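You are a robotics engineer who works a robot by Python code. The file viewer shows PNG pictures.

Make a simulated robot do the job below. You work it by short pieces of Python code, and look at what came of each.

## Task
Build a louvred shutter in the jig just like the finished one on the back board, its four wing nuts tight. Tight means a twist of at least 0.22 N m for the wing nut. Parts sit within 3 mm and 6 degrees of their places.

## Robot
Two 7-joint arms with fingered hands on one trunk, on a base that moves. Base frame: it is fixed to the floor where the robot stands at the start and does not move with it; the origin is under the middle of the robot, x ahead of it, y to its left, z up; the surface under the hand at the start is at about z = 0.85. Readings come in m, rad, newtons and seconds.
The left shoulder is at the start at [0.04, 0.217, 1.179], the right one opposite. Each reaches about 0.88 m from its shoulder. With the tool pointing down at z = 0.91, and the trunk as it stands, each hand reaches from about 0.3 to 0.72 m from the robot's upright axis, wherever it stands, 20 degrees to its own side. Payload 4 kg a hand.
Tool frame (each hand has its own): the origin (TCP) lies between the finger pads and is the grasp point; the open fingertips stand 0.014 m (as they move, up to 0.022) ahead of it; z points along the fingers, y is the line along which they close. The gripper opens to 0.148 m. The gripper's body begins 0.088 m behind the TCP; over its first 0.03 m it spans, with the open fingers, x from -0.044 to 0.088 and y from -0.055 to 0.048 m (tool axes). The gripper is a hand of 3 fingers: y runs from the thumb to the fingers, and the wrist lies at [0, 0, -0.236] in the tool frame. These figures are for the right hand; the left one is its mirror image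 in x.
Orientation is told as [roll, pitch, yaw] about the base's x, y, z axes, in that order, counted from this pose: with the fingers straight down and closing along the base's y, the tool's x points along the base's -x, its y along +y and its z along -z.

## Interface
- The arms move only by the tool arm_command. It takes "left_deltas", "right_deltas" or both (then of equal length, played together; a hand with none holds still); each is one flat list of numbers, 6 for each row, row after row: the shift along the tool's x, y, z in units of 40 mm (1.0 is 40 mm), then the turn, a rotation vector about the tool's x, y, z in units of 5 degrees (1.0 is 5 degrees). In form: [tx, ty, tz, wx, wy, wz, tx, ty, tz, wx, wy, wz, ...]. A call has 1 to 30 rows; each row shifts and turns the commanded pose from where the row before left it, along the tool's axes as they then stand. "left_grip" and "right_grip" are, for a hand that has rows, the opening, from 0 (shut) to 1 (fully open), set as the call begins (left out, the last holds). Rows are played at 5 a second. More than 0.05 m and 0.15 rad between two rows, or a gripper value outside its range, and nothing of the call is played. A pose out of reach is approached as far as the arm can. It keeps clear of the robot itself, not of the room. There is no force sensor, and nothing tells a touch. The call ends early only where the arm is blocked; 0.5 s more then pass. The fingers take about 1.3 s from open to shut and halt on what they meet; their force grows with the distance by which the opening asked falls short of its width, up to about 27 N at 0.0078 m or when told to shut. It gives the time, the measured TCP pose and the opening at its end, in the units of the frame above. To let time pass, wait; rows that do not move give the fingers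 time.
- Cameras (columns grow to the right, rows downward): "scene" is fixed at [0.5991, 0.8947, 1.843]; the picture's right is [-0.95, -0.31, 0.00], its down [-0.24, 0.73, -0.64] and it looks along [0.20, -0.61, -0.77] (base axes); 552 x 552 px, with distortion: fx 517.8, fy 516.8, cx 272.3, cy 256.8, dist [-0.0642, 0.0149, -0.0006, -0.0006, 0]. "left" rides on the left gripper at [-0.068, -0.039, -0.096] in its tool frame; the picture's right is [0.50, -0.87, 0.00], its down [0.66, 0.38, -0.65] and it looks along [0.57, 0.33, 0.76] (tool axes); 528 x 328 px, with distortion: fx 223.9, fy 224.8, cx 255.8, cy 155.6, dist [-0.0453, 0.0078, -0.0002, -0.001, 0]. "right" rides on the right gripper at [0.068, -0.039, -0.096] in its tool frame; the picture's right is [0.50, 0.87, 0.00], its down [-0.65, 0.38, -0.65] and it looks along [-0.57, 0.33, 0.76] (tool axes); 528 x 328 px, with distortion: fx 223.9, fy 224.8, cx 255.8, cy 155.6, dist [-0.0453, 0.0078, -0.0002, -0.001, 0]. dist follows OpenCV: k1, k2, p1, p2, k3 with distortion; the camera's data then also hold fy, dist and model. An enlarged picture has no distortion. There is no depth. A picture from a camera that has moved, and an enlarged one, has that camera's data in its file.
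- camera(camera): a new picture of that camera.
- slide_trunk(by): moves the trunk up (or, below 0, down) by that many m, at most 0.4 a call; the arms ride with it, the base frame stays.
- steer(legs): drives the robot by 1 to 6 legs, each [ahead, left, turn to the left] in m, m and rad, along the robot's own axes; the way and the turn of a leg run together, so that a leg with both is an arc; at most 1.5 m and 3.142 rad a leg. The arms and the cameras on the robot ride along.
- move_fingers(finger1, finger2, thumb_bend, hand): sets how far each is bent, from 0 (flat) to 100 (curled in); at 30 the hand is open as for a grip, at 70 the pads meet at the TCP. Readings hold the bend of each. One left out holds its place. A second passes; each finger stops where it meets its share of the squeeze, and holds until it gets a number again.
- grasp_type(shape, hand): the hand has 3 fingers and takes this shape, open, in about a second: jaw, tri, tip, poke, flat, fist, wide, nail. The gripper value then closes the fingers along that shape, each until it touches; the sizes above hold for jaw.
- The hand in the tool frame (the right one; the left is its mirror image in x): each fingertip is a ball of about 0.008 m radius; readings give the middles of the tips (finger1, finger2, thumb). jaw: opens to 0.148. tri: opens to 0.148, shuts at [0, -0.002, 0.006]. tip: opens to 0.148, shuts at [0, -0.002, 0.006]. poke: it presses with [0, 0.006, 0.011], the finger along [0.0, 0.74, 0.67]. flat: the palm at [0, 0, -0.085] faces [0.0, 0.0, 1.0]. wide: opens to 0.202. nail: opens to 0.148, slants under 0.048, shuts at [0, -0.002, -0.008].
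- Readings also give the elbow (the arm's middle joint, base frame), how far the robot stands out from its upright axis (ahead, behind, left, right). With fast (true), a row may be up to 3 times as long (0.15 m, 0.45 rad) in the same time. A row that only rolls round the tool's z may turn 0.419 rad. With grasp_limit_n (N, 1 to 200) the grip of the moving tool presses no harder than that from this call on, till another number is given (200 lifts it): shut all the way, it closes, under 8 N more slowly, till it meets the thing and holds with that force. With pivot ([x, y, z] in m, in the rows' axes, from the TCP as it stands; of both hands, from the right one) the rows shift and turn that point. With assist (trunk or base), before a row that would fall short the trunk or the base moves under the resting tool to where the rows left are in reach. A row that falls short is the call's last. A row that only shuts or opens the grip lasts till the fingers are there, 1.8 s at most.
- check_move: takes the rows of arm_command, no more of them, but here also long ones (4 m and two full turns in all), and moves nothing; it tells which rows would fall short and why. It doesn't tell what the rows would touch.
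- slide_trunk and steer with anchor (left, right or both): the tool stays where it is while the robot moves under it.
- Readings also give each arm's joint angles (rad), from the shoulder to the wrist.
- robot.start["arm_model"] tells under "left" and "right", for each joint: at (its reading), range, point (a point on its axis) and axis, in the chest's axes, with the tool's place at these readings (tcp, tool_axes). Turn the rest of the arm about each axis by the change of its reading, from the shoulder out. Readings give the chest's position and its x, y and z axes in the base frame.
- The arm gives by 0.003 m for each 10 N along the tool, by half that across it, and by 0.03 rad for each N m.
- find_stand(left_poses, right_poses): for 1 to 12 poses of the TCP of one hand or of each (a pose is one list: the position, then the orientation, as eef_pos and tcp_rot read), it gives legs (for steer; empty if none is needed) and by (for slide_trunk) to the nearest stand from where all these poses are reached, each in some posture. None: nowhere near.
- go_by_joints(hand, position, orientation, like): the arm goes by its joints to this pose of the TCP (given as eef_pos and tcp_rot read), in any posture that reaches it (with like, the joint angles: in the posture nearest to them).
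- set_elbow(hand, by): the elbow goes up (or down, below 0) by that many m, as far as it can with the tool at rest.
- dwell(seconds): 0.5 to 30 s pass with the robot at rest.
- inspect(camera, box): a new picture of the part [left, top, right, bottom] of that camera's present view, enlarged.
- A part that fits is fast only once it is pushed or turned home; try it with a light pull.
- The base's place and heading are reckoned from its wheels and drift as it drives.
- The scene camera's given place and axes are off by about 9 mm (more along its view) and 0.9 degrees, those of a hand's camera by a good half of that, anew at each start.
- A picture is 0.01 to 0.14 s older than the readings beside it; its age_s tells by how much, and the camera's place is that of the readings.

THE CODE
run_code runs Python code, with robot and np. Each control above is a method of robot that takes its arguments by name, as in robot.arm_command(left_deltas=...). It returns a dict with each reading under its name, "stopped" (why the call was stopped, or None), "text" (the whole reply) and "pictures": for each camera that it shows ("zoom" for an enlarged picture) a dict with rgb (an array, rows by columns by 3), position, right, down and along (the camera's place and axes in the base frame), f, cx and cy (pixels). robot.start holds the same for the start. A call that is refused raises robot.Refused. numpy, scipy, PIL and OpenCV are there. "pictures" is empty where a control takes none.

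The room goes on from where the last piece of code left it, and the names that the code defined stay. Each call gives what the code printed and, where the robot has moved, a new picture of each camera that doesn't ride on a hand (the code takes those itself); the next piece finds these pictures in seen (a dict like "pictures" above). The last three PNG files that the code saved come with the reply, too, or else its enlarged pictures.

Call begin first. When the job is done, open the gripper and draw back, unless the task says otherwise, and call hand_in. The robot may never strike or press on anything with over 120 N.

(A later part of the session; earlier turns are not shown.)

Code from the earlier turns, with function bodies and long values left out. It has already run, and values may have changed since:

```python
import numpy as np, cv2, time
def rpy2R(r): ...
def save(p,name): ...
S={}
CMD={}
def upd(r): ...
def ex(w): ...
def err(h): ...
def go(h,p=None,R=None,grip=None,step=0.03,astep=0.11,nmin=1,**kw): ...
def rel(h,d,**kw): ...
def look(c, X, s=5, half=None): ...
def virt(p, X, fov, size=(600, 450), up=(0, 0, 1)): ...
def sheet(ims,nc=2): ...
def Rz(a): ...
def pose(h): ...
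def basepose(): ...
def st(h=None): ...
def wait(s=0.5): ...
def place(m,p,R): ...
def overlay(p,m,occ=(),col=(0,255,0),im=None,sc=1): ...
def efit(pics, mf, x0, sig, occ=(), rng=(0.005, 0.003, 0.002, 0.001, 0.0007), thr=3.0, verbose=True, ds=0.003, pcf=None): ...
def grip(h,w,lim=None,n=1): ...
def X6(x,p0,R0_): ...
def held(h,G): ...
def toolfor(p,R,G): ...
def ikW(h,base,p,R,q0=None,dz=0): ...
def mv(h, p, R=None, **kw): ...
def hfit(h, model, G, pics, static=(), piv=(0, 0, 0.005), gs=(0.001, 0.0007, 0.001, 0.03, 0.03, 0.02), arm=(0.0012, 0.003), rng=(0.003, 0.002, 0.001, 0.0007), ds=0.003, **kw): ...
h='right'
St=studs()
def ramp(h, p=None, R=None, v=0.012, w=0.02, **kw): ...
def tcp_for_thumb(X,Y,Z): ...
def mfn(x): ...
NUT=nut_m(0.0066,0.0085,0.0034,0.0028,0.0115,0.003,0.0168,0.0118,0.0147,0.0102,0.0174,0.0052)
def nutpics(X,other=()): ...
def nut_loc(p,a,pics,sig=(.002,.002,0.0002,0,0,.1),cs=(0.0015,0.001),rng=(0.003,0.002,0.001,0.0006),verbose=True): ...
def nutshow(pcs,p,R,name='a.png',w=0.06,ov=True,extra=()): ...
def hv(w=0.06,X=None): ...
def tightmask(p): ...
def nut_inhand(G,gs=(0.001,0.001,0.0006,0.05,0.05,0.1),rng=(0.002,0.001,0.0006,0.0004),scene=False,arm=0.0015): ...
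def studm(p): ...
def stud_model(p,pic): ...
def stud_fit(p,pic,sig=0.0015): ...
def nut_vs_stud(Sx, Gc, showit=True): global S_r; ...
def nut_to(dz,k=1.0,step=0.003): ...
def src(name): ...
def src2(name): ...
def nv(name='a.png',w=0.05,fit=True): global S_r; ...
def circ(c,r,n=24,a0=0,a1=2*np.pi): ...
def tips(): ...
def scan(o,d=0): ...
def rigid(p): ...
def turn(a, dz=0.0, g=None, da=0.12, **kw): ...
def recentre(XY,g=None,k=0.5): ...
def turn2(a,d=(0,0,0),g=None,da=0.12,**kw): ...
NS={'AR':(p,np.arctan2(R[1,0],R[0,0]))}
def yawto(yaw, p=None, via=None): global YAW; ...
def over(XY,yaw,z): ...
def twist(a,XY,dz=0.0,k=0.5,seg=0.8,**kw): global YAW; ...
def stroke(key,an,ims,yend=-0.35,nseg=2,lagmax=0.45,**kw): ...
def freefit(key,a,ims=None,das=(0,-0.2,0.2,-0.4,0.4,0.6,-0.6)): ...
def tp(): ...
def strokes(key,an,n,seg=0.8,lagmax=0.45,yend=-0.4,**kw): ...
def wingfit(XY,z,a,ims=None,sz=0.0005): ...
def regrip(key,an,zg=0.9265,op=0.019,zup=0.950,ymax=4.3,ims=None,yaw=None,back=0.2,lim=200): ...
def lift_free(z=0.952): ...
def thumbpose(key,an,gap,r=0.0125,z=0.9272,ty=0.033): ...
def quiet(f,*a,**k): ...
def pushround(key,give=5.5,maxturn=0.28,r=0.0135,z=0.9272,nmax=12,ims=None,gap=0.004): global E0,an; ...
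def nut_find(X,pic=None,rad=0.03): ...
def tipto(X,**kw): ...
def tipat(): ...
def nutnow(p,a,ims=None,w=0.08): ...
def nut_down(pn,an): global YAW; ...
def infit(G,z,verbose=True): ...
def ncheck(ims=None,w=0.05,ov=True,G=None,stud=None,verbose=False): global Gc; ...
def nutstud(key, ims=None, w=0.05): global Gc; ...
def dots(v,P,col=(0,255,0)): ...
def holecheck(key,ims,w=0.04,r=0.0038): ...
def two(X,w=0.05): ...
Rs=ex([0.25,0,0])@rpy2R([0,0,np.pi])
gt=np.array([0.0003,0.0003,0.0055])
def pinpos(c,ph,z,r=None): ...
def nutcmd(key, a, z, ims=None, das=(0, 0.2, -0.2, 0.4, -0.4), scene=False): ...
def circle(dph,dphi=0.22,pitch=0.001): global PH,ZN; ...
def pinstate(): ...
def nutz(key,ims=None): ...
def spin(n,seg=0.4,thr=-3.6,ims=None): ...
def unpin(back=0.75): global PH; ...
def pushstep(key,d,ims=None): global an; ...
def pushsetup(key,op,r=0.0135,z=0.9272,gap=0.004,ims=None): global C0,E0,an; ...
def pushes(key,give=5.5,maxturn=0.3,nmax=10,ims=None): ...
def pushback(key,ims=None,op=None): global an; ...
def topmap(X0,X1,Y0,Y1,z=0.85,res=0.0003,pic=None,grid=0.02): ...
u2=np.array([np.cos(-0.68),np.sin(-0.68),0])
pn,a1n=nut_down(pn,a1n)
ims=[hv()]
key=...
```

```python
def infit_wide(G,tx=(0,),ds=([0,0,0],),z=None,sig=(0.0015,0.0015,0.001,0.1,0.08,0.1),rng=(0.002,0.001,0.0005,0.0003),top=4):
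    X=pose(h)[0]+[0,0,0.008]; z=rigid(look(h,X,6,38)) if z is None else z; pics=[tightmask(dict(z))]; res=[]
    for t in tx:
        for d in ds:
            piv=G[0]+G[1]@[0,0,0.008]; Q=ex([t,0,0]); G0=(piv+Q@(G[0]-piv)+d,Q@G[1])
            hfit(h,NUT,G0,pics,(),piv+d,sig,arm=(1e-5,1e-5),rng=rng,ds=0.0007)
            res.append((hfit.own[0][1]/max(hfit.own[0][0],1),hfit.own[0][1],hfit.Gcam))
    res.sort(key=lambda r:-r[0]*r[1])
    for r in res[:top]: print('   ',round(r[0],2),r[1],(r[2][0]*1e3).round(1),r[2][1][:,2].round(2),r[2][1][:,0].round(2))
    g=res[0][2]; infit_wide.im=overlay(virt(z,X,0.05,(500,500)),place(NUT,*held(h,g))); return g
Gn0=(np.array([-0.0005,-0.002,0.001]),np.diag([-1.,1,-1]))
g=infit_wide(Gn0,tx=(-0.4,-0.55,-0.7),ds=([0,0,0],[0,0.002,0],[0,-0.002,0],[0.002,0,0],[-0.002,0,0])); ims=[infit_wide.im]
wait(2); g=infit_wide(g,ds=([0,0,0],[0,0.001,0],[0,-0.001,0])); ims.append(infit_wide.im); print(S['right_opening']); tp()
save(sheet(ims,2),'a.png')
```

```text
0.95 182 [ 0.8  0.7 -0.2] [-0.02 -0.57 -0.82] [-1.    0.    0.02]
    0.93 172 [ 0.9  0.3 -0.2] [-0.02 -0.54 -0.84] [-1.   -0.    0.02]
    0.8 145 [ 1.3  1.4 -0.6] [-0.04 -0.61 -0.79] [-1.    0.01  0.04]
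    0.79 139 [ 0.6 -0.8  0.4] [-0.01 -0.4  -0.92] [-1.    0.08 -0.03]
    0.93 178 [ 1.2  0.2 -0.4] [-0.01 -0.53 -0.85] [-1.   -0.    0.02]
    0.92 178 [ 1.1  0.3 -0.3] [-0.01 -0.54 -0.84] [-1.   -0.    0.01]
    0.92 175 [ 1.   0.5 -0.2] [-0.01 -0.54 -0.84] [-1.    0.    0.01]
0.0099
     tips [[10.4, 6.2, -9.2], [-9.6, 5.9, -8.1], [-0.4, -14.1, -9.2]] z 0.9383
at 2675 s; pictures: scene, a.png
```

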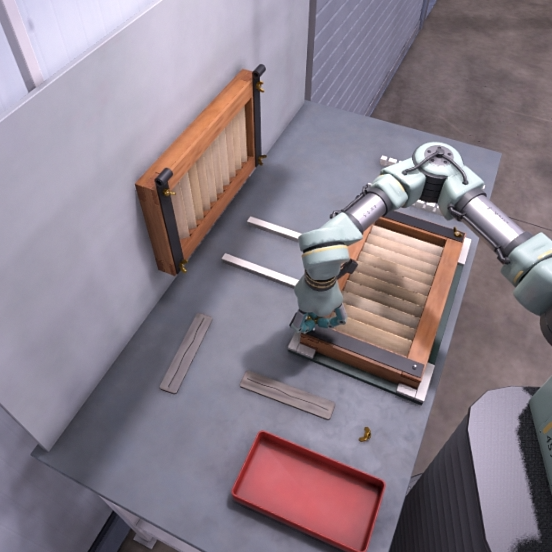

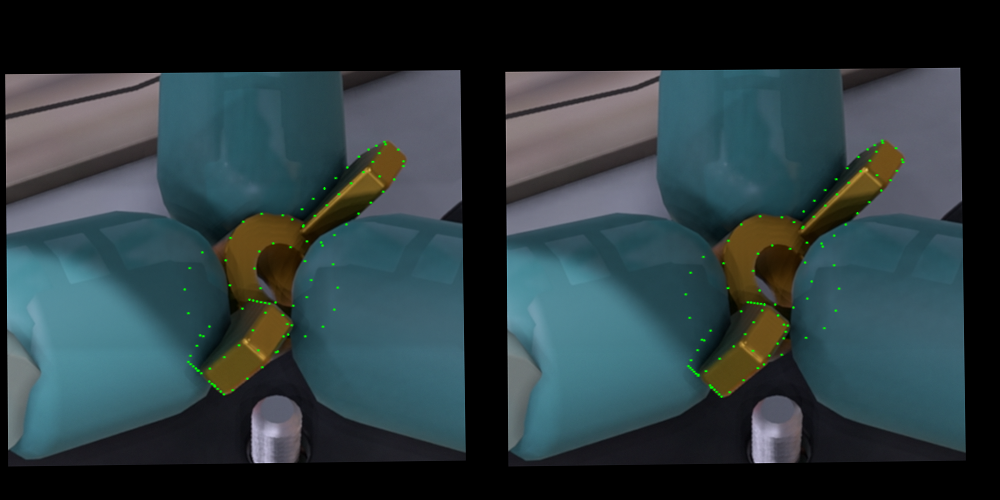

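```python
Gc=g; Rn_t=Rz(np.pi/2)  # wings along Y
p,R=held(h,Gc); print(R[:,0])
Rn_t=Rz(np.pi/2) if R[1,0]>0 else Rz(-np.pi/2)
pt,Rt=toolfor(St[key]+[0,0,0.03],Rn_t,Gc); print(pt,Rt.round(2))
for dz in (0.03,-0.004):
    pt,Rt=toolfor(St[key]+[0,0,dz],Rn_t,Gc); q,e,el=ikW(h,basepose(),pt,Rt,q0=S['right_joint angles']); print(e,q.round(2),el.round(2))
pt,Rt=toolfor(St[key]+[0,0,0.035],Rn_t,Gc)
ramp(h,CMD[h][0]+[0,0,0.018],v=0.006)
ramp(h,pt+CMD[h][0]-pose(h)[0],Rt,v=0.006,w=0.05); wait(); st(h)
g=infit_wide(Gc,ds=([0,0,0],[0,0.001,0],[0,-0.001,0])); Gc=g; ims=[infit_wide.im]
ramp(h,CMD[h][0]+St[key]+[0,0,0.013]-held(h,Gc)[0],v=0.005); wait()
sh=nutstud(key,ims); save(sheet(ims,3),'a.png')
```

```text
[ 0.7992  0.6009 -0.0165]
[0.1109 0.1995 0.9487] [[ 0.01 -0.85  0.53]
 [-1.   -0.    0.02]
 [-0.01 -0.53 -0.85]]
0.00019824243943299678 [ 1.82  1.15 -2.01  2.37 -2.72  1.65  1.2 ] [-0.04 -0.08  1.21]
2.1777397102188072e-05 [ 1.73  1.13 -2.04  2.35 -2.8   1.6   1.27] [-0.03 -0.07  1.2 ]
right [0.113  0.2003 0.954 ] [-0.559 -0.015  1.58 ] open 0.0103 err [ 1.7  1.6 -3.2] [ 2. -0. -1.] q [ 1.81  1.17 -1.95  2.38 -2.7   1.69  1.16] elb [-0.04 -0.08  1.21]
    0.95 182 [ 1.4  0.2 -0.8] [-0.01 -0.55 -0.83] [-1.   -0.    0.01]
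    0.94 179 [ 1.3  0.4 -0.7] [-0.   -0.56 -0.83] [-1.   -0.    0.01]
    0.93 180 [ 1.5  0.1 -0.8] [-0.01 -0.55 -0.84] [-1.   -0.    0.01]
    (249, [(241, 73), (187, 176)]) [ 1.7 -0.1 -1.3] [27. -8.]
    (264, [(236, 86), (186, 178)]) [ 1.4  0.2 -0.9] [ 38. -11.]
    (356, [(244, 191), (191, 165)]) [-0.5  1.1  1.4] [ 45. -25.]
    (362, [(249, 198), (194, 164)]) [-0.6  1.   1.5] [ 37. -30.]
stud [112.  198.2 918.9] (6, 6) nut-stud [-1.4 -0.2 10.2] axis [ 37. -30.]
at 2685 s; pictures: scene, a.png
```

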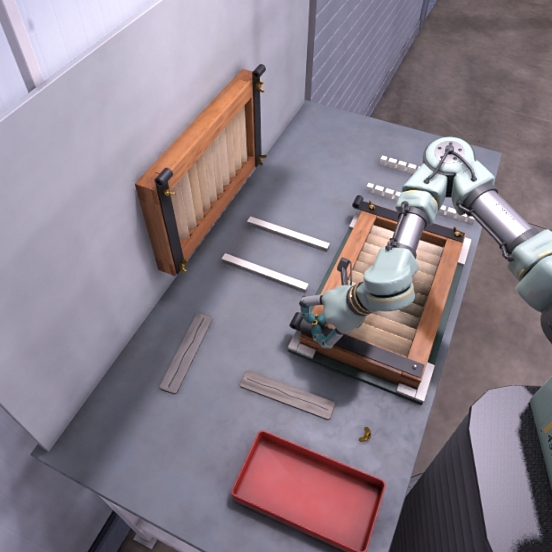

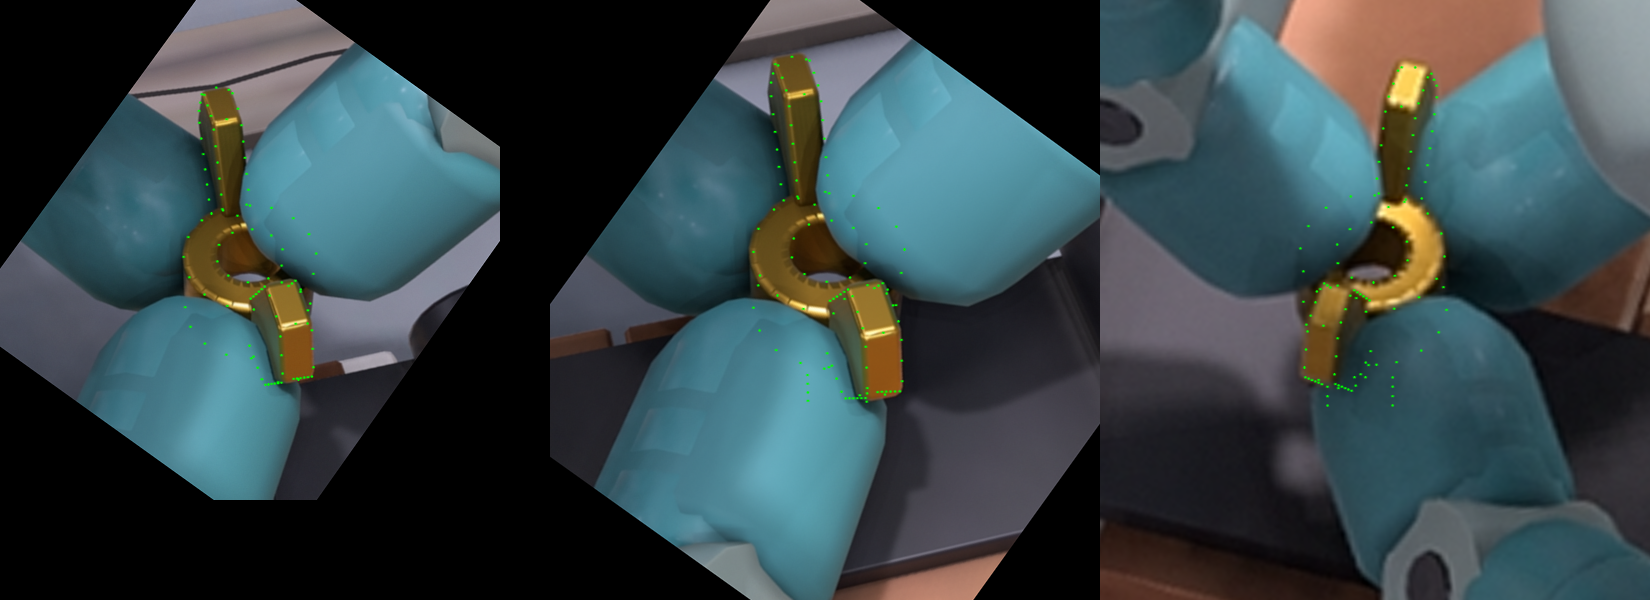

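```python
rel(h,[-0.017,0,0.002],step=0.003); rel(h,[0.005,0,-0.002],step=0.002); wait()
ims=[]; sh=nutstud(key,ims,w=0.06); D1=held(h,Gc)[0]-sh; save(sheet(ims,2),'a.png'); st(h)
```

```text
(365, [(251, 190), (191, 175)]) [-0.3  1.1  1.3] [ 29. -21.]
    (369, [(252, 193), (193, 176)]) [-0.3  1.1  1.3] [ 28. -22.]
    (362, [(248, 188), (192, 174)]) [-0.4  1.1  1.3] [ 29. -25.]
    (256, [(202, 101), (194, 155)]) [-2.5  2.   3.5] [ 17. -64.]
stud [111.  199.  918.9] (18, 16) nut-stud [-12.9   0.2  11.5] axis [ 28. -22.]
right [0.0984 0.1988 0.9321] [-0.557 -0.015  1.58 ] open 0.0102 err [ 1.   0.7 -2.5] [ 2.  2. -1.] q [ 1.75  1.17 -1.98  2.42 -2.79  1.68  1.23] elb [-0.04 -0.08  1.2 ]
at 2689 s; pictures: scene, a.png
```

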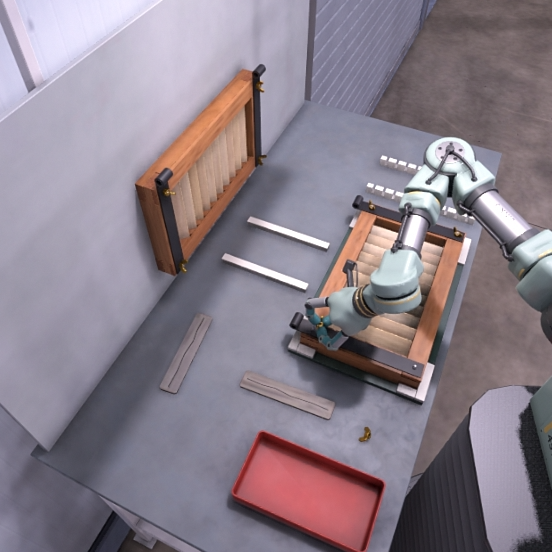

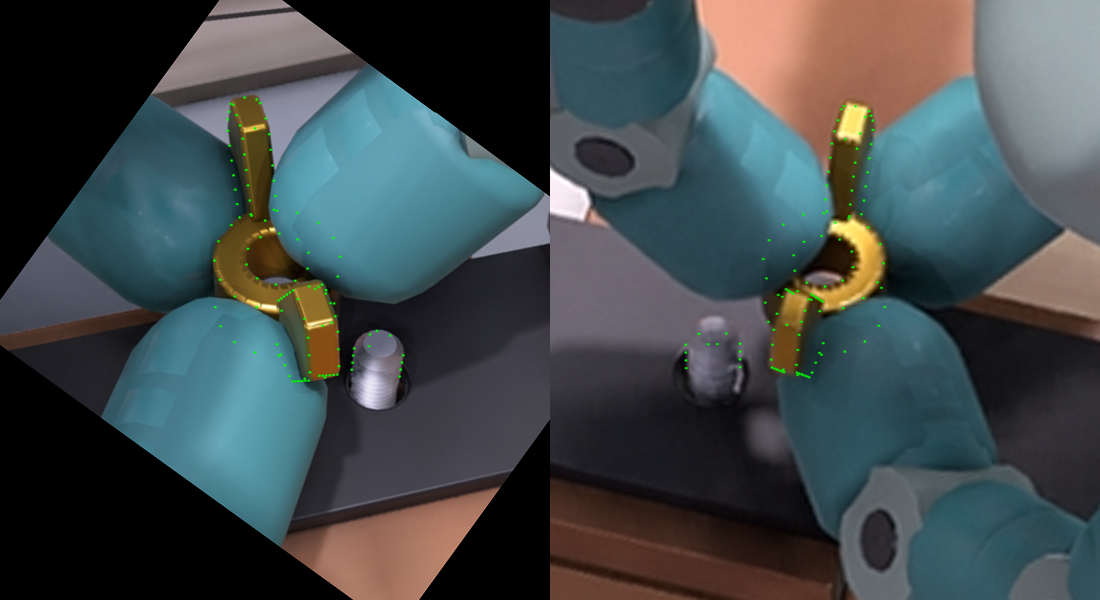

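```python
rel(h,[-D1[0],-D1[1],0],step=0.003); rel(h,[0,0,-0.009],step=0.002); wait()
def scenenut(ims=None):
    p0,R0_=held(h,Gc); zs=tightmask(look('scene',p0+[0,0,0.006],6,22)); best=None
    for d in ([0,0,0],[.001,0,0],[-.001,0,0],[0,.001,0],[0,-.001,0]):
        x=efit([zs],lambda x:place(NUT,*X6(x,p0+d,R0_)),np.zeros(6),np.array([.0012,.0012,.0002,.03,.03,.03]),rng=(0.0015,0.001,0.0005,0.0003),ds=0.0007,verbose=False)
        if best is None or efit.info[0][1]>best[0][1]: best=(efit.info[0],X6(x,p0+d,R0_))
    print('scene: nut-stud',((best[1][0]-St[key])*1e3).round(1),(best[1][1][:2,2]*1e3).round(0),best[0],'err',err(h)[0].round(1),S['right_opening'])
X=St[key].copy(); ims=two(X+[0,0,0.004]); scenenut()
for d in (0.002,0.002,0.002):
    rel(h,[0,0,-d],step=0.001); wait(); ims+=two(X+[0,0,0.004]); scenenut()
save(sheet(ims[0::2]+ims[1::2],4),'a.png')
```

```text
scene: nut-stud [0.  1.1 3.5] [ 11. -13.] (257, 206) err [ 1.2  1.5 -1.5] 0.0102
scene: nut-stud [0.3 0.4 0.6] [ 14. -16.] (254, 201) err [ 1.4  2.1 -2.4] 0.0102
scene: nut-stud [-1.1  0.9 -0.8] [ 21. -21.] (251, 194) err [-0.8  2.3 -1.8] 0.0102
scene: nut-stud [-0.1 -0.3 -3.6] [ 54. -16.] (245, 192) err [ 0.2  1.  -2.6] 0.0086
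at 2696 s; pictures: scene, a.png
```

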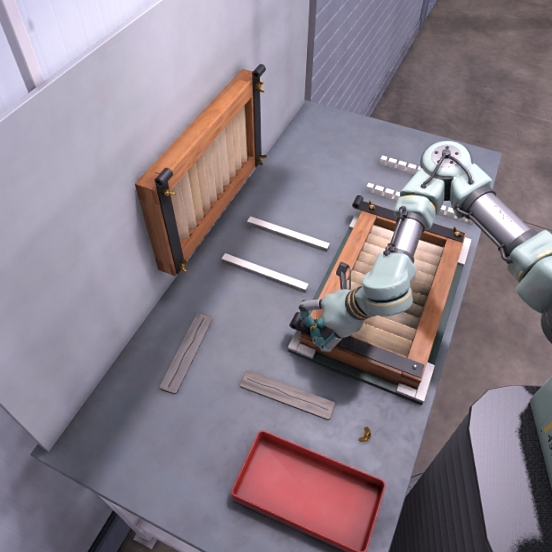

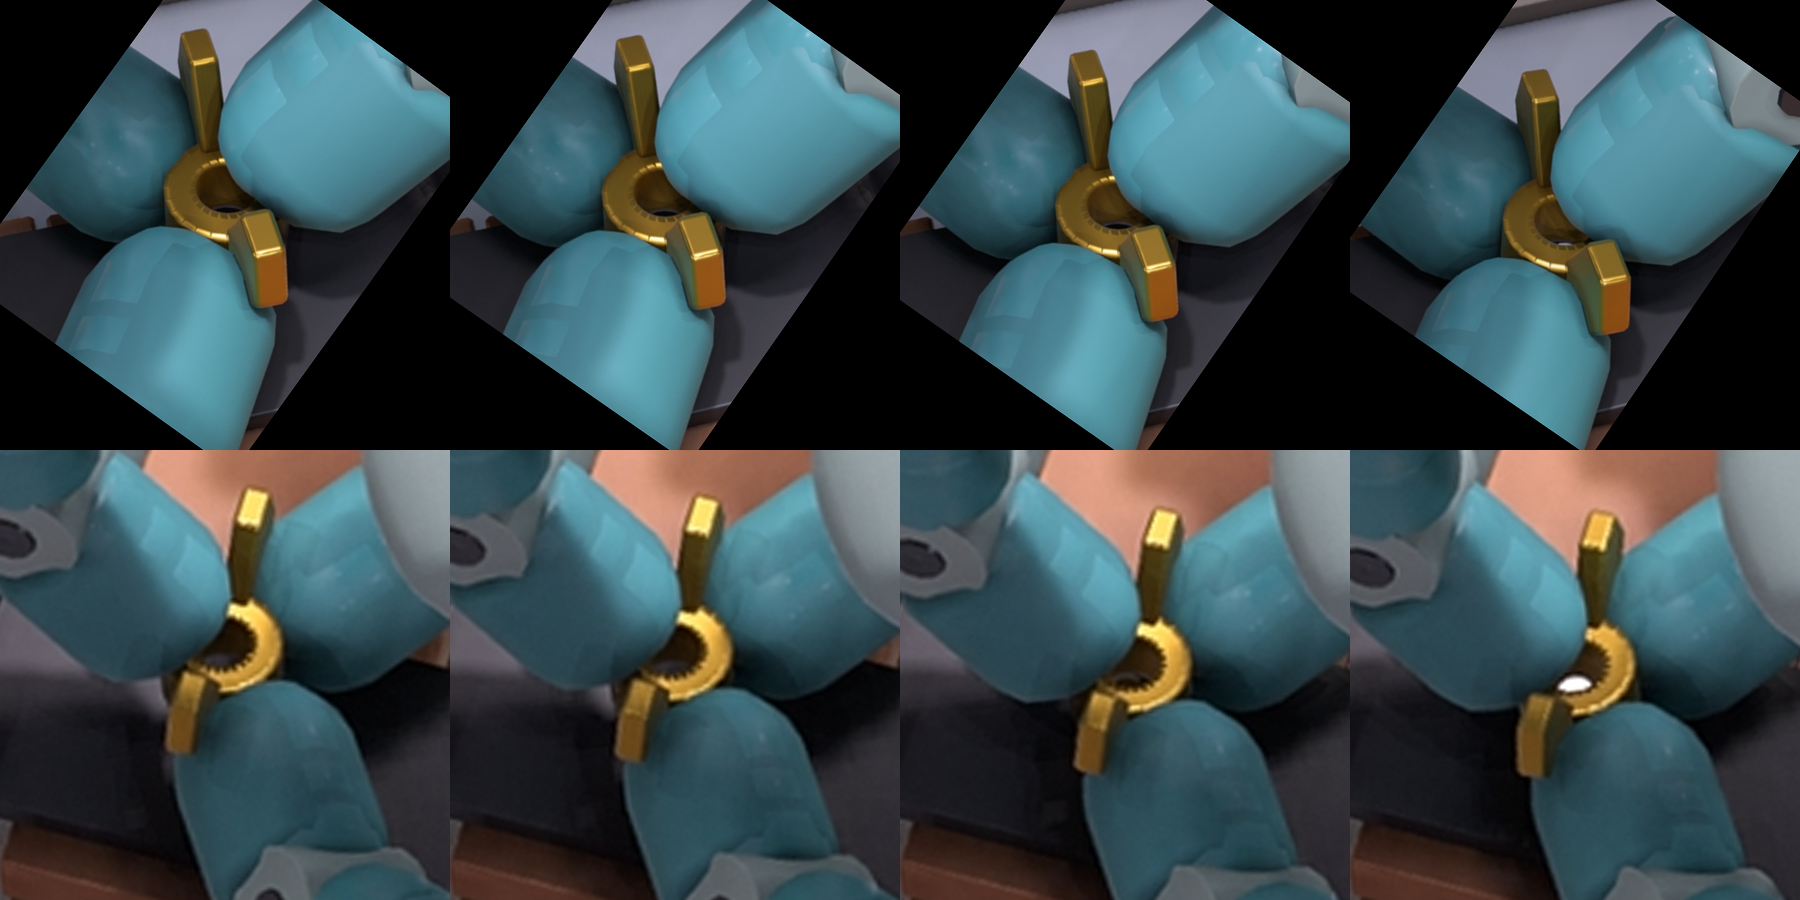

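```python
rel(h,[0,0,-0.001]); wait(); ims=two(X+[0,0,0.004]); scenenut(); tp()
grip(h,0.018,lim=5); wait(); ims+=two(X+[0,0,0.004]); tp()
rel(h,[0,0,0.0015]); grip(h,0.03,lim=10); wait(); ims+=two(X+[0,0,0.004]); tp()
save(sheet(ims[0::2]+ims[1::2],3),'a.png')
```

```text
scene: nut-stud [ 0.  -0.2 -4. ] [ 48. -17.] (246, 196) err [ 0.4  1.1 -2. ] 0.0086
     tips [[10.2, 4.9, -7.8], [-10.2, 5.9, -7.6], [0.2, -13.4, -7.8]] z 0.9166
     tips [[14.2, 7.5, -8.0], [-15.3, 8.6, -8.2], [-0.1, -17.0, -8.3]] z 0.918
     tips [[19.7, 10.7, -7.9], [-20.6, 11.6, -7.8], [0.0, -23.0, -7.9]] z 0.9182
at 2701 s; pictures: scene, a.png
```

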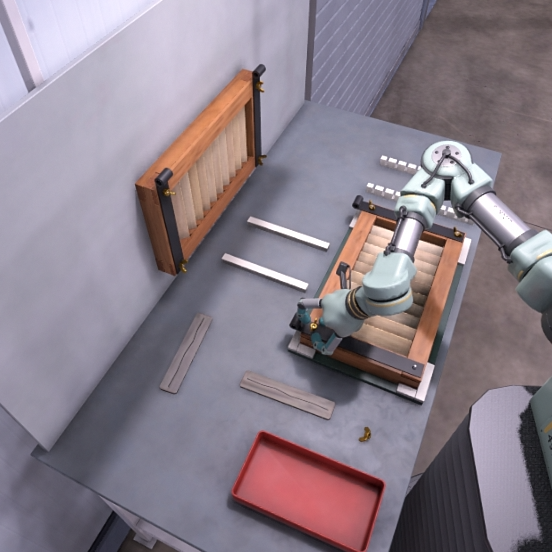

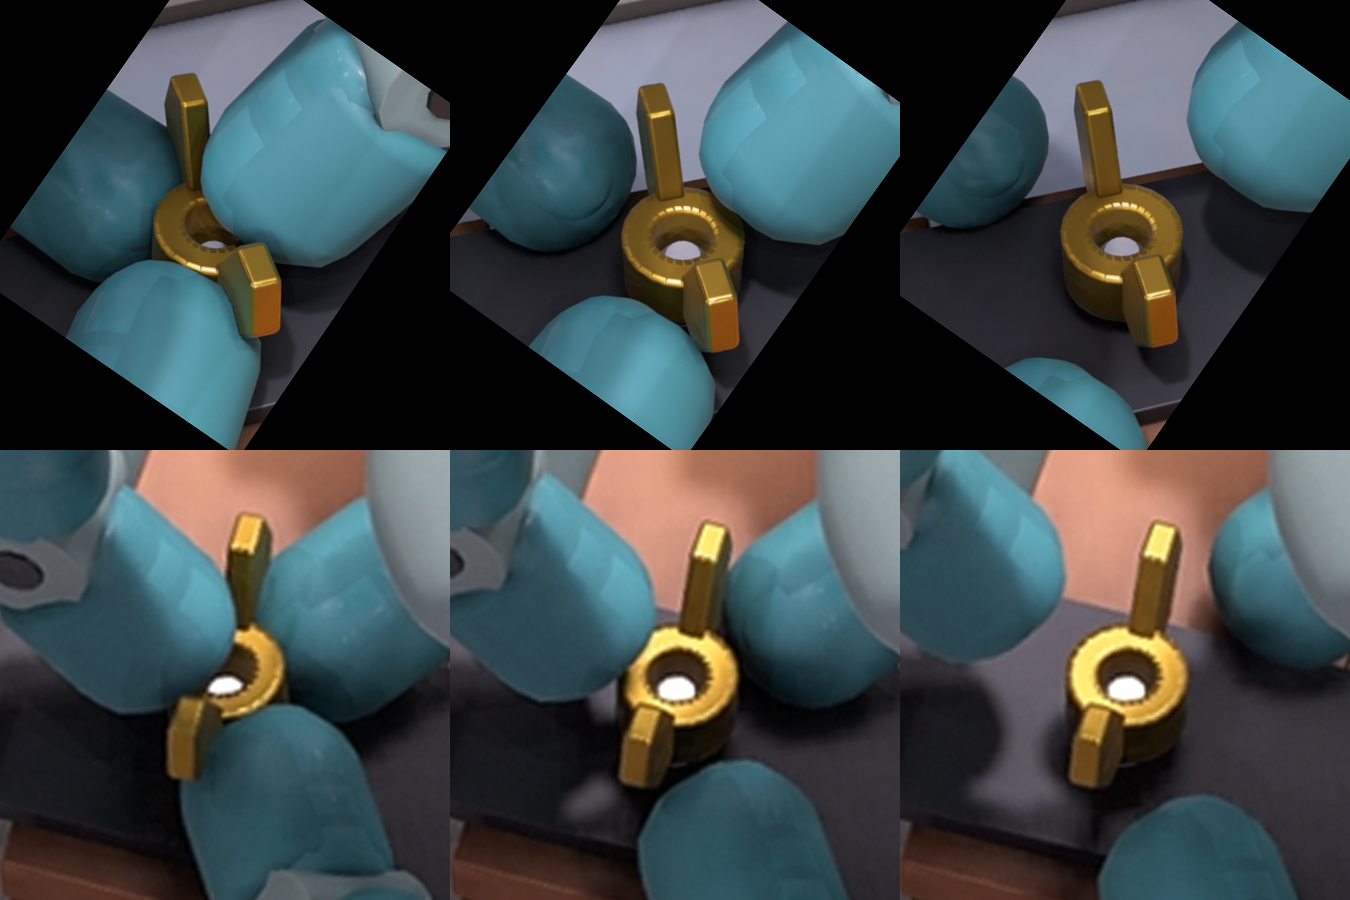

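```python
rel(h,[-0.001,0,0.035],step=0.006); go(h,[0.11,0.2,0.99],rpy2R([0,0,np.pi/2])); YAW=np.pi/2
upd(robot.grasp_type(shape='poke',hand=h)); yawto(np.pi)
an=np.pi/2; PH=np.pi; ZN=0.9152
go(h,pinpos(St[key],PH,0.96)-Rs@gt,Rs); go(h,pinpos(St[key],PH,0.946)-Rs@gt-err(h)[0]/1e3,step=0.006); wait(); st(h); tp()
ims=[]; c,an=nutcmd(key,an,ZN,ims,scene=True); print(c,an,nutcmd.q,nutcmd.m,err(h))
go(h,pinpos(St[key],0,0.946)-Rs@gt+c-np.r_[St[key][:2],ZN],step=0.006); wait()
c2,an2=nutcmd(key,an,ZN,ims,scene=True); print(c2,an2,nutcmd.q,nutcmd.m,err(h))
save(sheet(ims,4),'a.png')
```

```text
right [0.0947 0.1975 0.9527] [-0.25   0.003 -3.135] open 0.0003 err [ 0.7  2.6 -1.2] [ 0. -3.  7.] q [ 1.88  1.23 -1.96  1.98 -1.81  1.45 -0.92] elb [-0.06 -0.1   1.22]
     tips [[16.2, 8.8, -31.7], [-15.7, 9.8, -32.1], [-0.3, 0.0, 6.0]] z 0.9527
[0.111  0.1964 0.9164] 1.5639029215870979 0.9879032258064516 245 (array([ 0.662 ,  2.5995, -1.2065]), array([ 0.0098, -3.    ,  6.5316]))
[0.1115 0.1962 0.9172] 1.5530750608985775 1.0 50 (array([-0.4969,  1.8757, -2.0146]), array([ 0.0098, -3.    ,  6.5316]))
at 2714 s; pictures: scene, a.png
```

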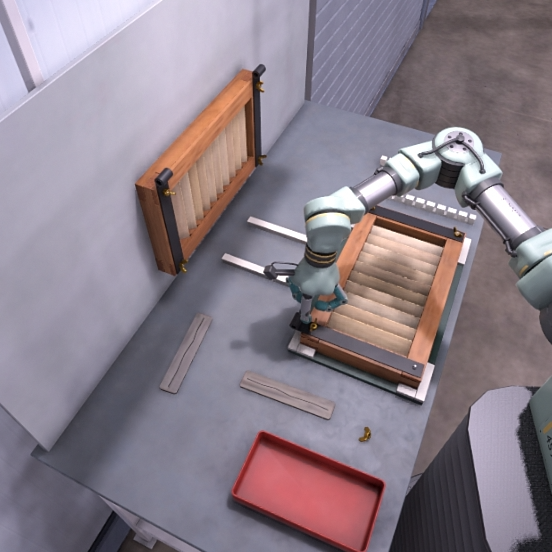

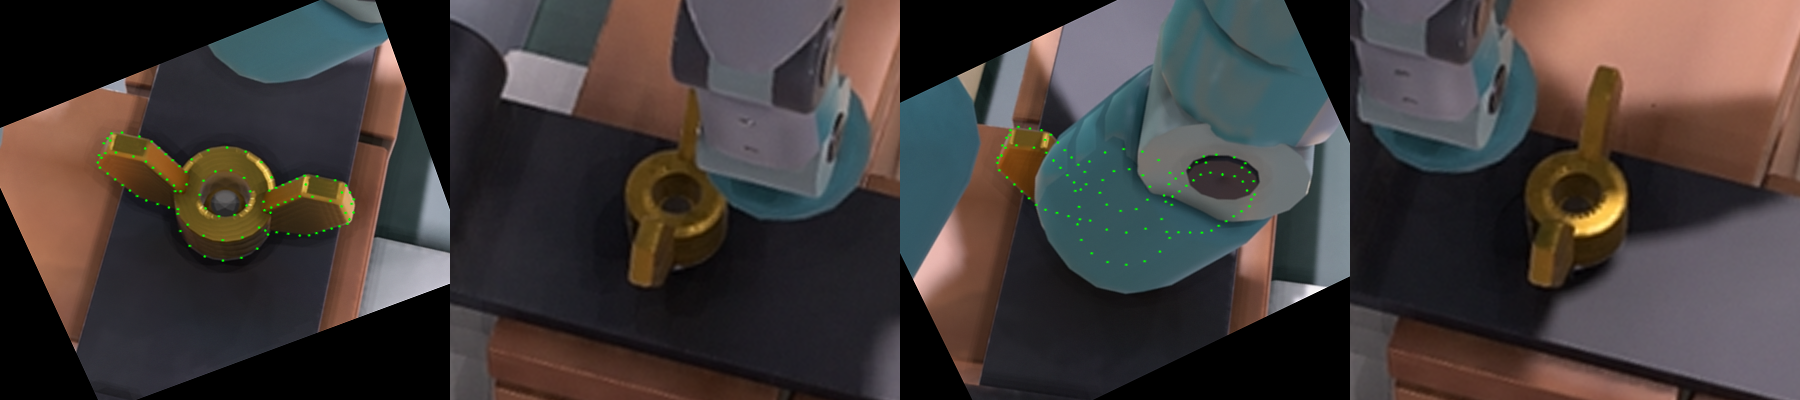

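```python
C=np.array([0.1111,0.1963]); DZ=0.0008; PH=np.pi; RC=0.0152
go(h,pinpos(C,PH,0.946)-Rs@gt,step=0.006); go(h,pinpos(C,PH,ZN+0.0128+DZ)-Rs@gt,step=0.004); wait(); E0=(np.array([0.4,1.8,-2.0]),err(h)[1]); pinstate()
X=np.r_[St[key][:2],0.921]; ims=two(X)
for i in range(2):
    circle(np.pi); wait(); pinstate()
    ims+=two(X)
circle(2*np.pi); wait(); pinstate(); ims+=two(X)
save(sheet(ims[0::2]+ims[1::2],4),'a.png')
```

```text
PH 3.14 give along -1.7 radial -0.4 up -0.1 thumb [-0.3  0.   6. ]
   PH 0.00 give along -0.5 radial 0.2 up 0.1 thumb [-0.3  0.   6. ]
   PH -3.14 give along -1.5 radial -0.6 up -0.1 thumb [ 0.5 -1.8  6.9]
   PH -9.42 give along -2.8 radial -0.5 up 1.3 thumb [ 0.9 -0.8  7.1]
at 2733 s; pictures: scene, a.png
```

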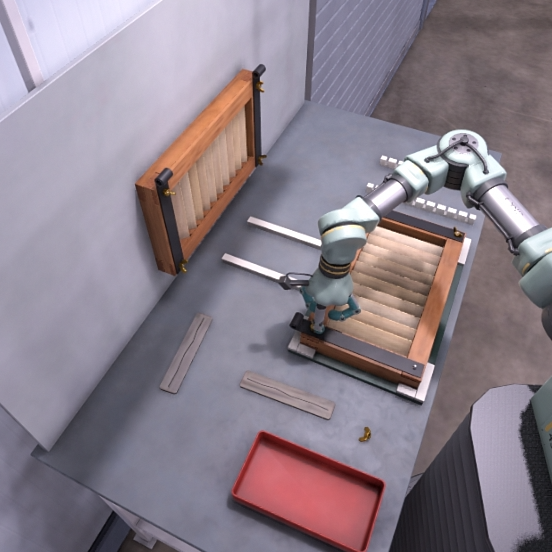

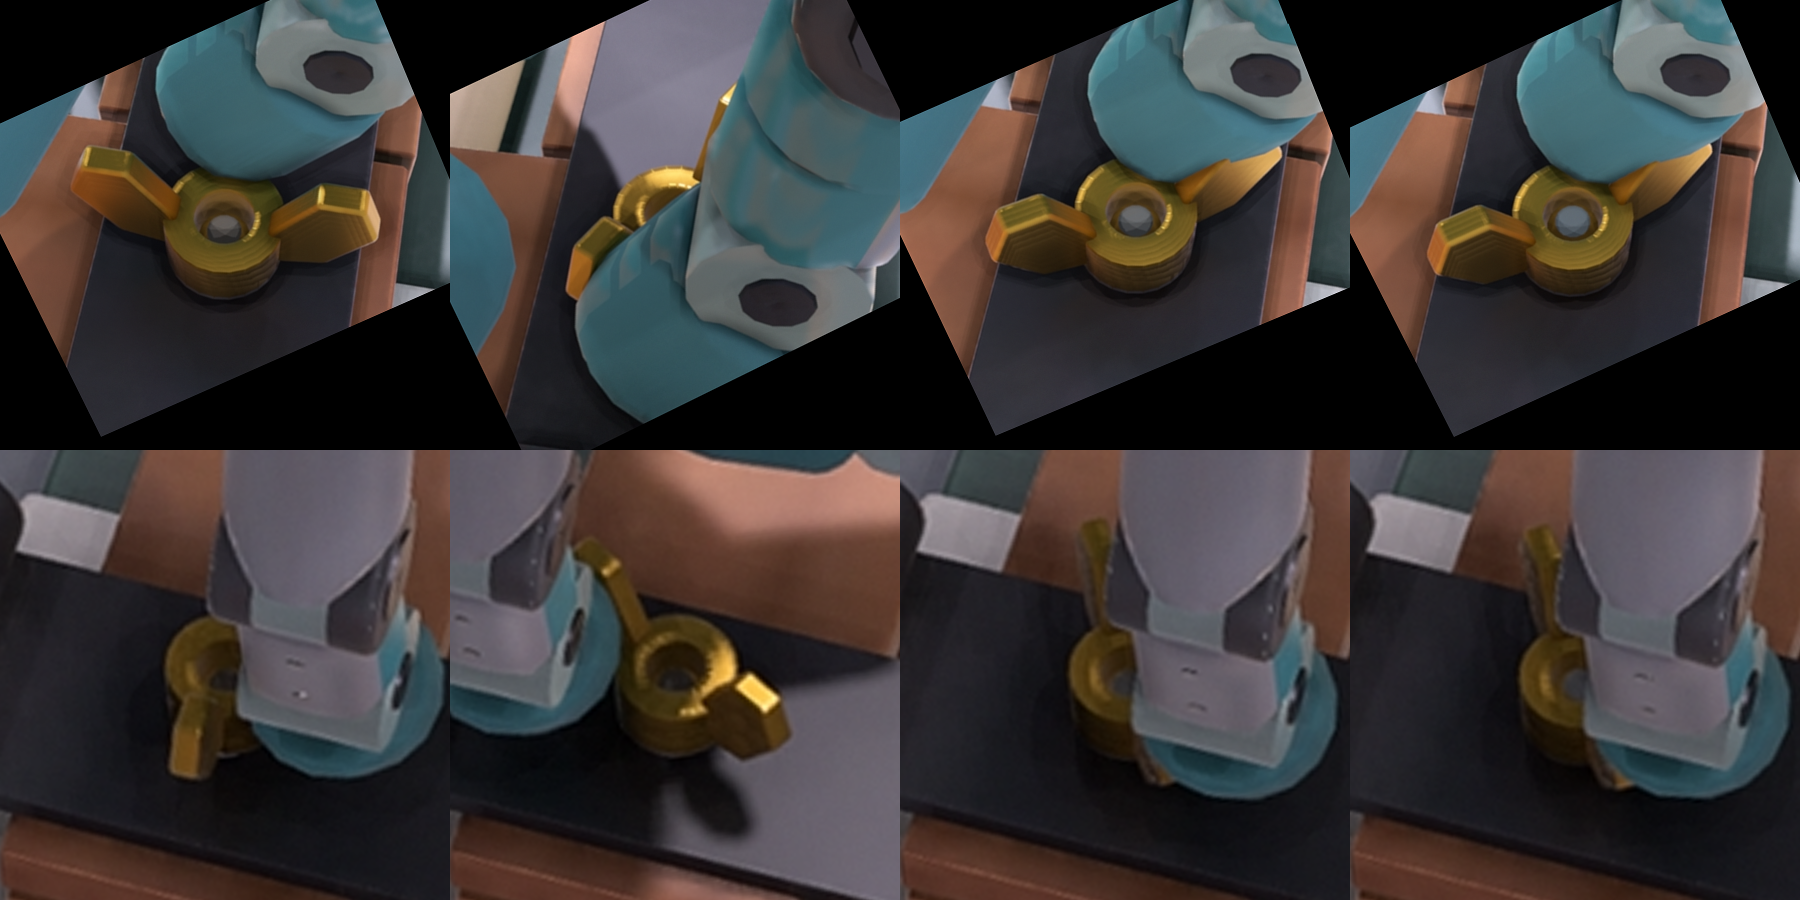

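```python
circle(3*np.pi); wait(); pinstate(); GV=[]
t=spin(8,seg=np.pi/4,thr=-4.2); print(t,ZN)
ims=two(np.r_[St[key][:2],0.917]); save(sheet(ims,2),'a.png')
```

```text
PH -18.85 give along -0.3 radial -0.4 up -0.2 thumb [-0.5  0.1  5.8]
   PH -19.63 give along -1.8 radial 0.4 up 0.9 thumb [-0.8  1.6  6.2]
   PH -20.42 give along -2.3 radial 2.1 up -1.2 thumb [-0.8  1.6  6.2]
   PH -21.21 give along -2.5 radial -0.2 up 0.4 thumb [0.1 0.7 5. ]
   PH -21.99 give along -1.7 radial 0.7 up 1.0 thumb [-0.5 -1.4  7.7]
   PH -22.78 give along -1.0 radial -1.1 up -0.5 thumb [ 0.2 -0.3  7.3]
   PH -23.56 give along -1.8 radial -1.1 up -0.4 thumb [-0.5 -1.2  5.9]
   PH -24.35 give along 0.6 radial -0.2 up -0.6 thumb [0.1 0.2 6.3]
   PH -25.13 give along 0.2 radial 1.0 up 0.8 thumb [0.6 0.2 4.9]
False 0.9106999999999998
at 2760 s; pictures: scene, a.png
```

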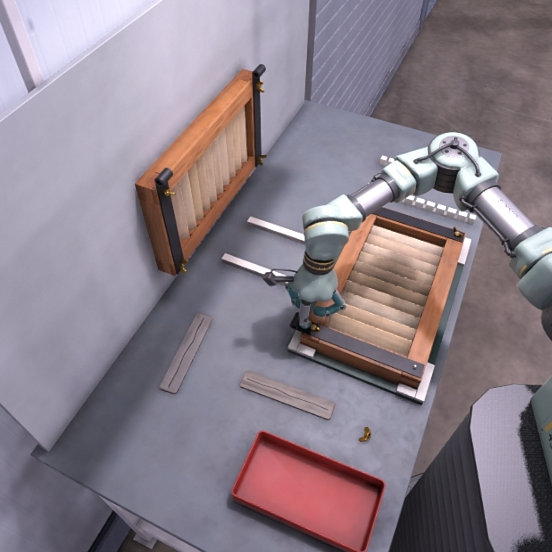

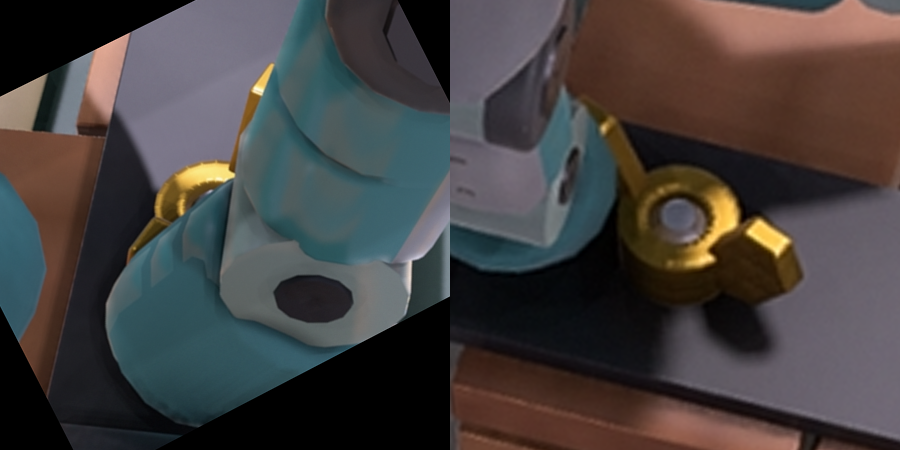

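```python
def basefit(GV):
    A=np.array([[1,np.cos(g[0]),np.sin(g[0])] for g in GV]); return np.linalg.lstsq(A,np.array([g[1] for g in GV]),rcond=None)[0]
BF=basefit(GV); print(BF)
def spin2(n,seg=0.35,thr=-3.0,ims=None):
    last=0
    for i in range(n):
        circle(seg); wait(0.5); g=quiet(pinstate)-BF@[1,np.cos(PH),np.sin(PH)]; T=np.array(S['right_fingertips'][2])
        print('PH %.2f net give %.1f'%(PH,g),'thumb',(T*1e3).round(1))
        if ims is not None: ims.append(virt(look('scene',St[key],6,22),St[key],0.06,(300,300))['rgb'])
        if g<thr-0.8 or (g+last)/2<thr or np.linalg.norm(T-gt)>0.0045: return True
        last=g
    return False
ims=[]; t=spin2(20,ims=ims); print(t,ZN); save(sheet(ims[-12:],6),'a.png')
```

```text
[-1.2771  0.8715  0.8228]
PH -25.48 net give 0.4 thumb [0.9 0.  5.7]
PH -25.83 net give 0.4 thumb [0.1 1.  5.9]
PH -26.18 net give -0.4 thumb [ 0.4 -0.2  5.6]
PH -26.53 net give -0.2 thumb [ 0.4 -0.2  5.6]
PH -26.88 net give 0.8 thumb [-0.3  0.7  5.4]
PH -27.23 net give -0.3 thumb [-0.2  0.3  5.6]
PH -27.58 net give -0.6 thumb [ 0.4 -0.4  5.9]
PH -27.93 net give -1.4 thumb [0.4 0.9 5.4]
PH -28.28 net give 0.8 thumb [-0.1 -2.3  6.5]
PH -28.63 net give 0.1 thumb [-0.1  0.4  4.8]
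PH -28.98 net give -0.2 thumb [ 0.  -1.1  6.7]
PH -29.33 net give -1.8 thumb [0.5 1.6 6.5]
PH -29.68 net give -1.0 thumb [-0.1 -1.1  6.8]
PH -30.03 net give -1.6 thumb [-0.2 -0.2  6.9]
PH -30.38 net give -3.4 thumb [ 0.6 -1.2  6.4]
PH -30.73 net give -4.3 thumb [ 0.3 -0.3  5.9]
True 0.9098087323186852
at 2784 s; pictures: scene, a.png
```

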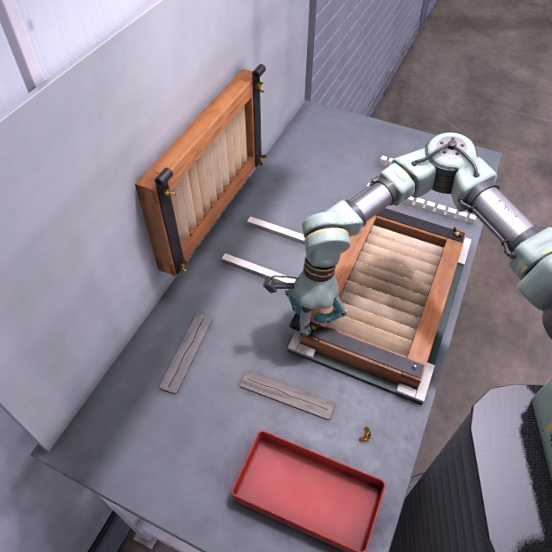

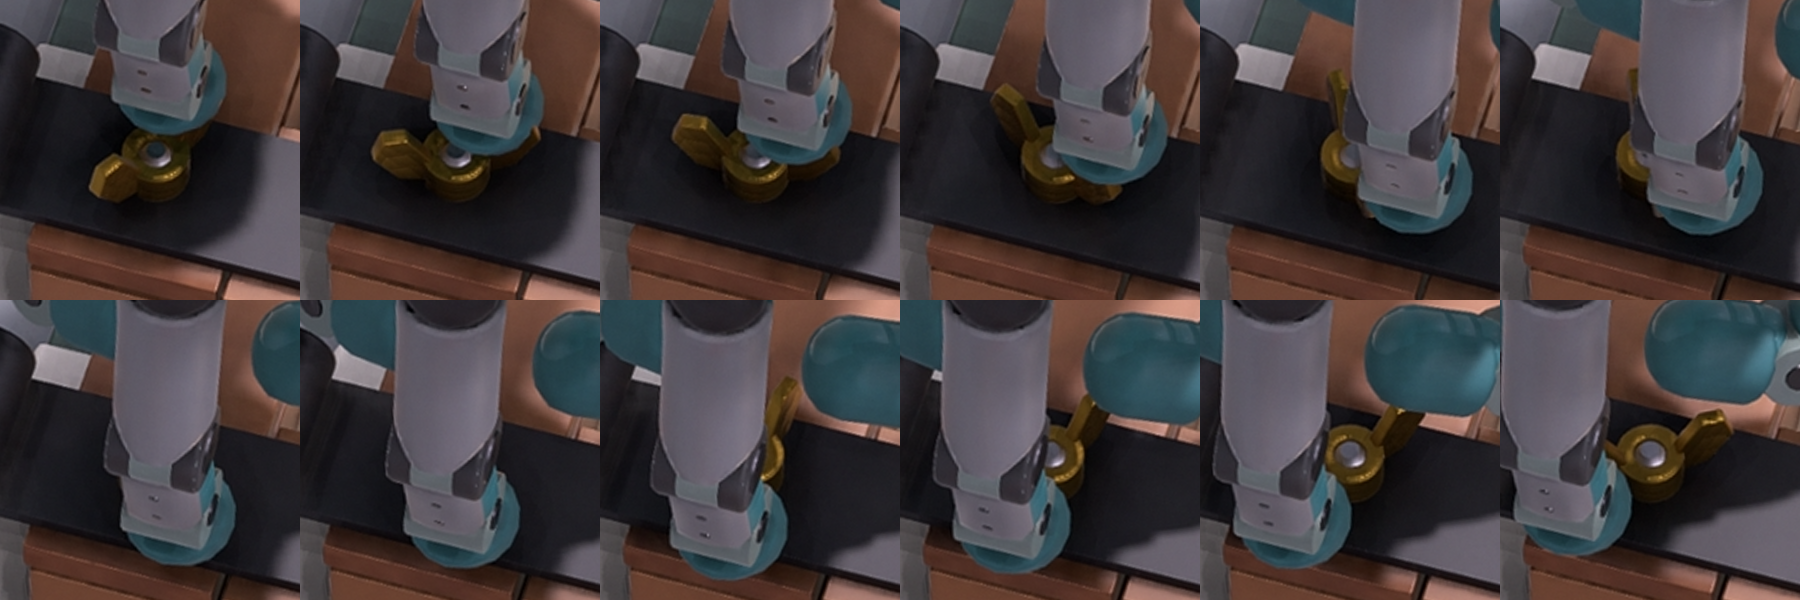

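```python
a_est=PH-0.35; unpin()
rel(h,[-0.02,0,0.02]); go(h,None,rpy2R([0,0,np.pi])); YAW=np.pi
upd(robot.grasp_type(shape='jaw',hand=h)); grip(h,0.05,lim=200)
mv(h,np.r_[St[key][:2],0.965]); wait()
NS[key]=(np.r_[St[key][:2],0.9097],a_est); ims=[]; p,an=freefit(key,a_est%np.pi,ims)
if -0.3<an<0.9:
    pushsetup(key,0.05,ims=ims); st(h)
save(sheet(ims,3),'a.png')
```

```text
PH -29.98 give along 2.0 radial 0.7 up -0.4 thumb [0.6 1.9 5.2]
free nut 0.93 0.67 [0.1105 0.1983 0.909 ] ang 0.522
offset [-1.3 -1.5  2.4] ang 0.5263323282985253 0.9230769230769231
offset [-1.9 -1.8  2.8] ang 0.533153771086452 0.9473684210526315
     tips [[29.1, 16.1, 5.9], [-28.5, 15.2, 5.6], [-0.1, -32.9, 5.8]] z 0.9267
right [0.0883 0.2074 0.9267] [0.002 0.    0.528] open 0.0492 err [ 0.6  0.5 -2.9] [2. 1. 2.] q [ 1.66  1.07 -1.76  1.99 -2.11  1.75  1.79] elb [-0.02 -0.05  1.2 ]
at 2803 s; pictures: scene, a.png
```

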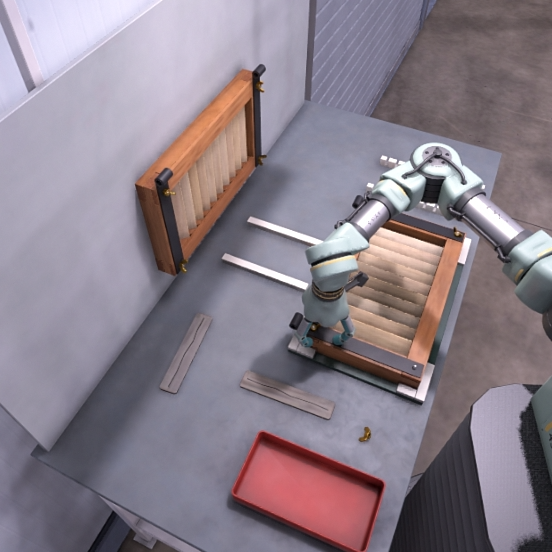

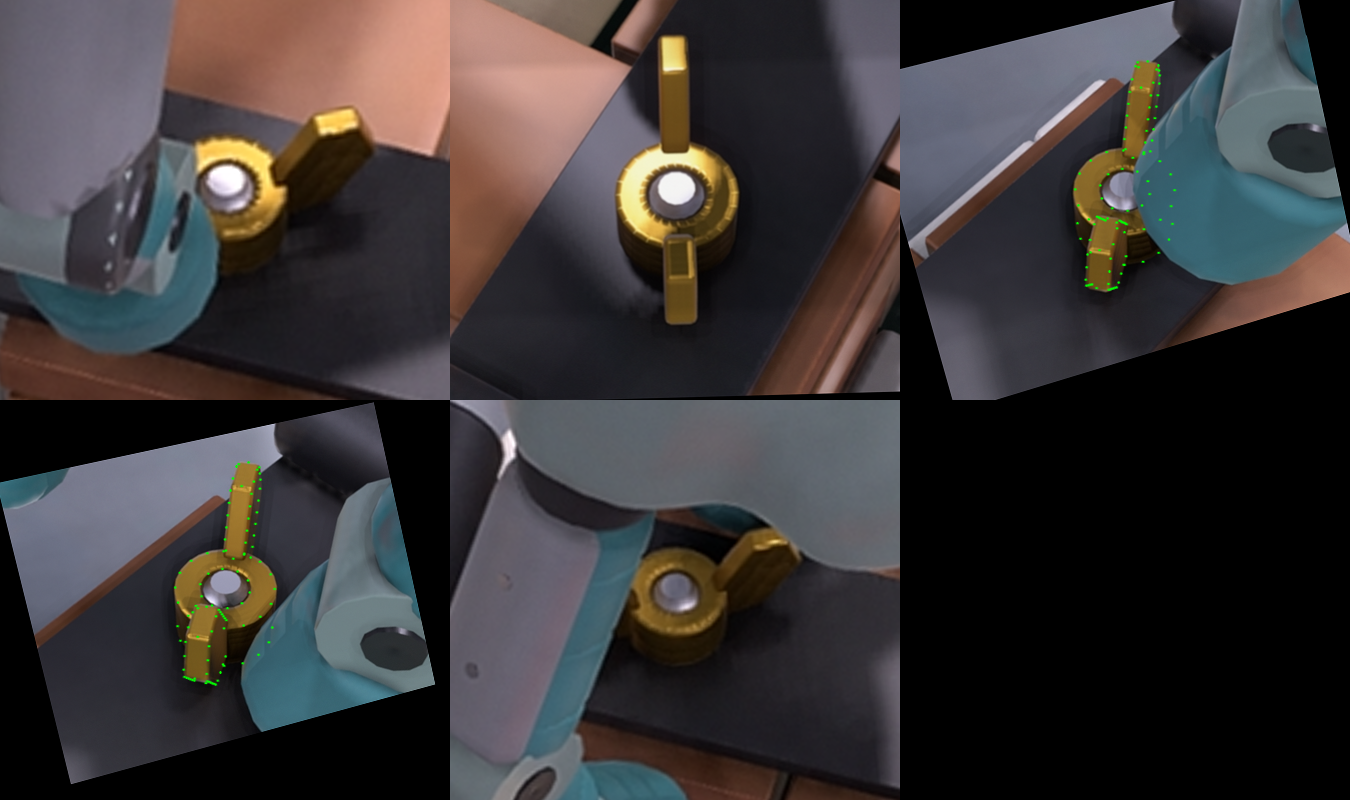

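```python
ims=[]; pushes(key,ims=ims); save(sheet(ims[-8:],4),'a.png')
```

```text
ang 0.531 q 0.95 thumb [ -0.1 -32.9   5.8] give: read [-0.9  0.1  0.1] camera [ 0.8 -0.7  0.1] turn [0. 0. 0.]
ang 0.528 q 0.95 thumb [ -0.1 -32.9   5.8] give: read [ 0.3 -0.4 -0.4] camera [ 1.1 -0.8 -0.4] turn [0. 0. 0.]
ang 0.536 q 0.98 thumb [  0.2 -33.8   6.1] give: read [-0.3  1.6 -0.4] camera [ 0.9 -0.5 -0.4] turn [ 2. -0. -0.]
ang 0.521 q 0.96 thumb [  0.2 -33.8   6.1] give: read [-0.4 -0.1  0.1] camera [ 0.6 -2.2  0.1] turn [ 2. -0.  2.]
ang 0.509 q 0.95 thumb [ -0.4 -34.2   5.2] give: read [-0.3 -3.3 -1. ] camera [ 0.9 -3.6 -1. ] turn [1. 2. 6.]
ang 0.498 q 0.96 thumb [ -0.4 -34.2   5.2] give: read [-0.3 -5.  -0.8] camera [ 0.9 -5.2 -0.8] turn [1. 2. 7.]
ang 0.381 q 0.95 thumb [ -0.4 -34.2   5.2] give: read [ 0.3 -4.1 -0.5] camera [ 0.9 -5.4 -0.5] turn [4. 2. 8.]
ang 0.230 q 0.96 thumb [ -0.4 -34.2   5.2] give: read [ 0.6 -4.8  0.2] camera [ 0.3 -6.2  0.2] turn [ 4.  4. 10.]
turned 0.303
at 2813 s; pictures: scene, a.png
```

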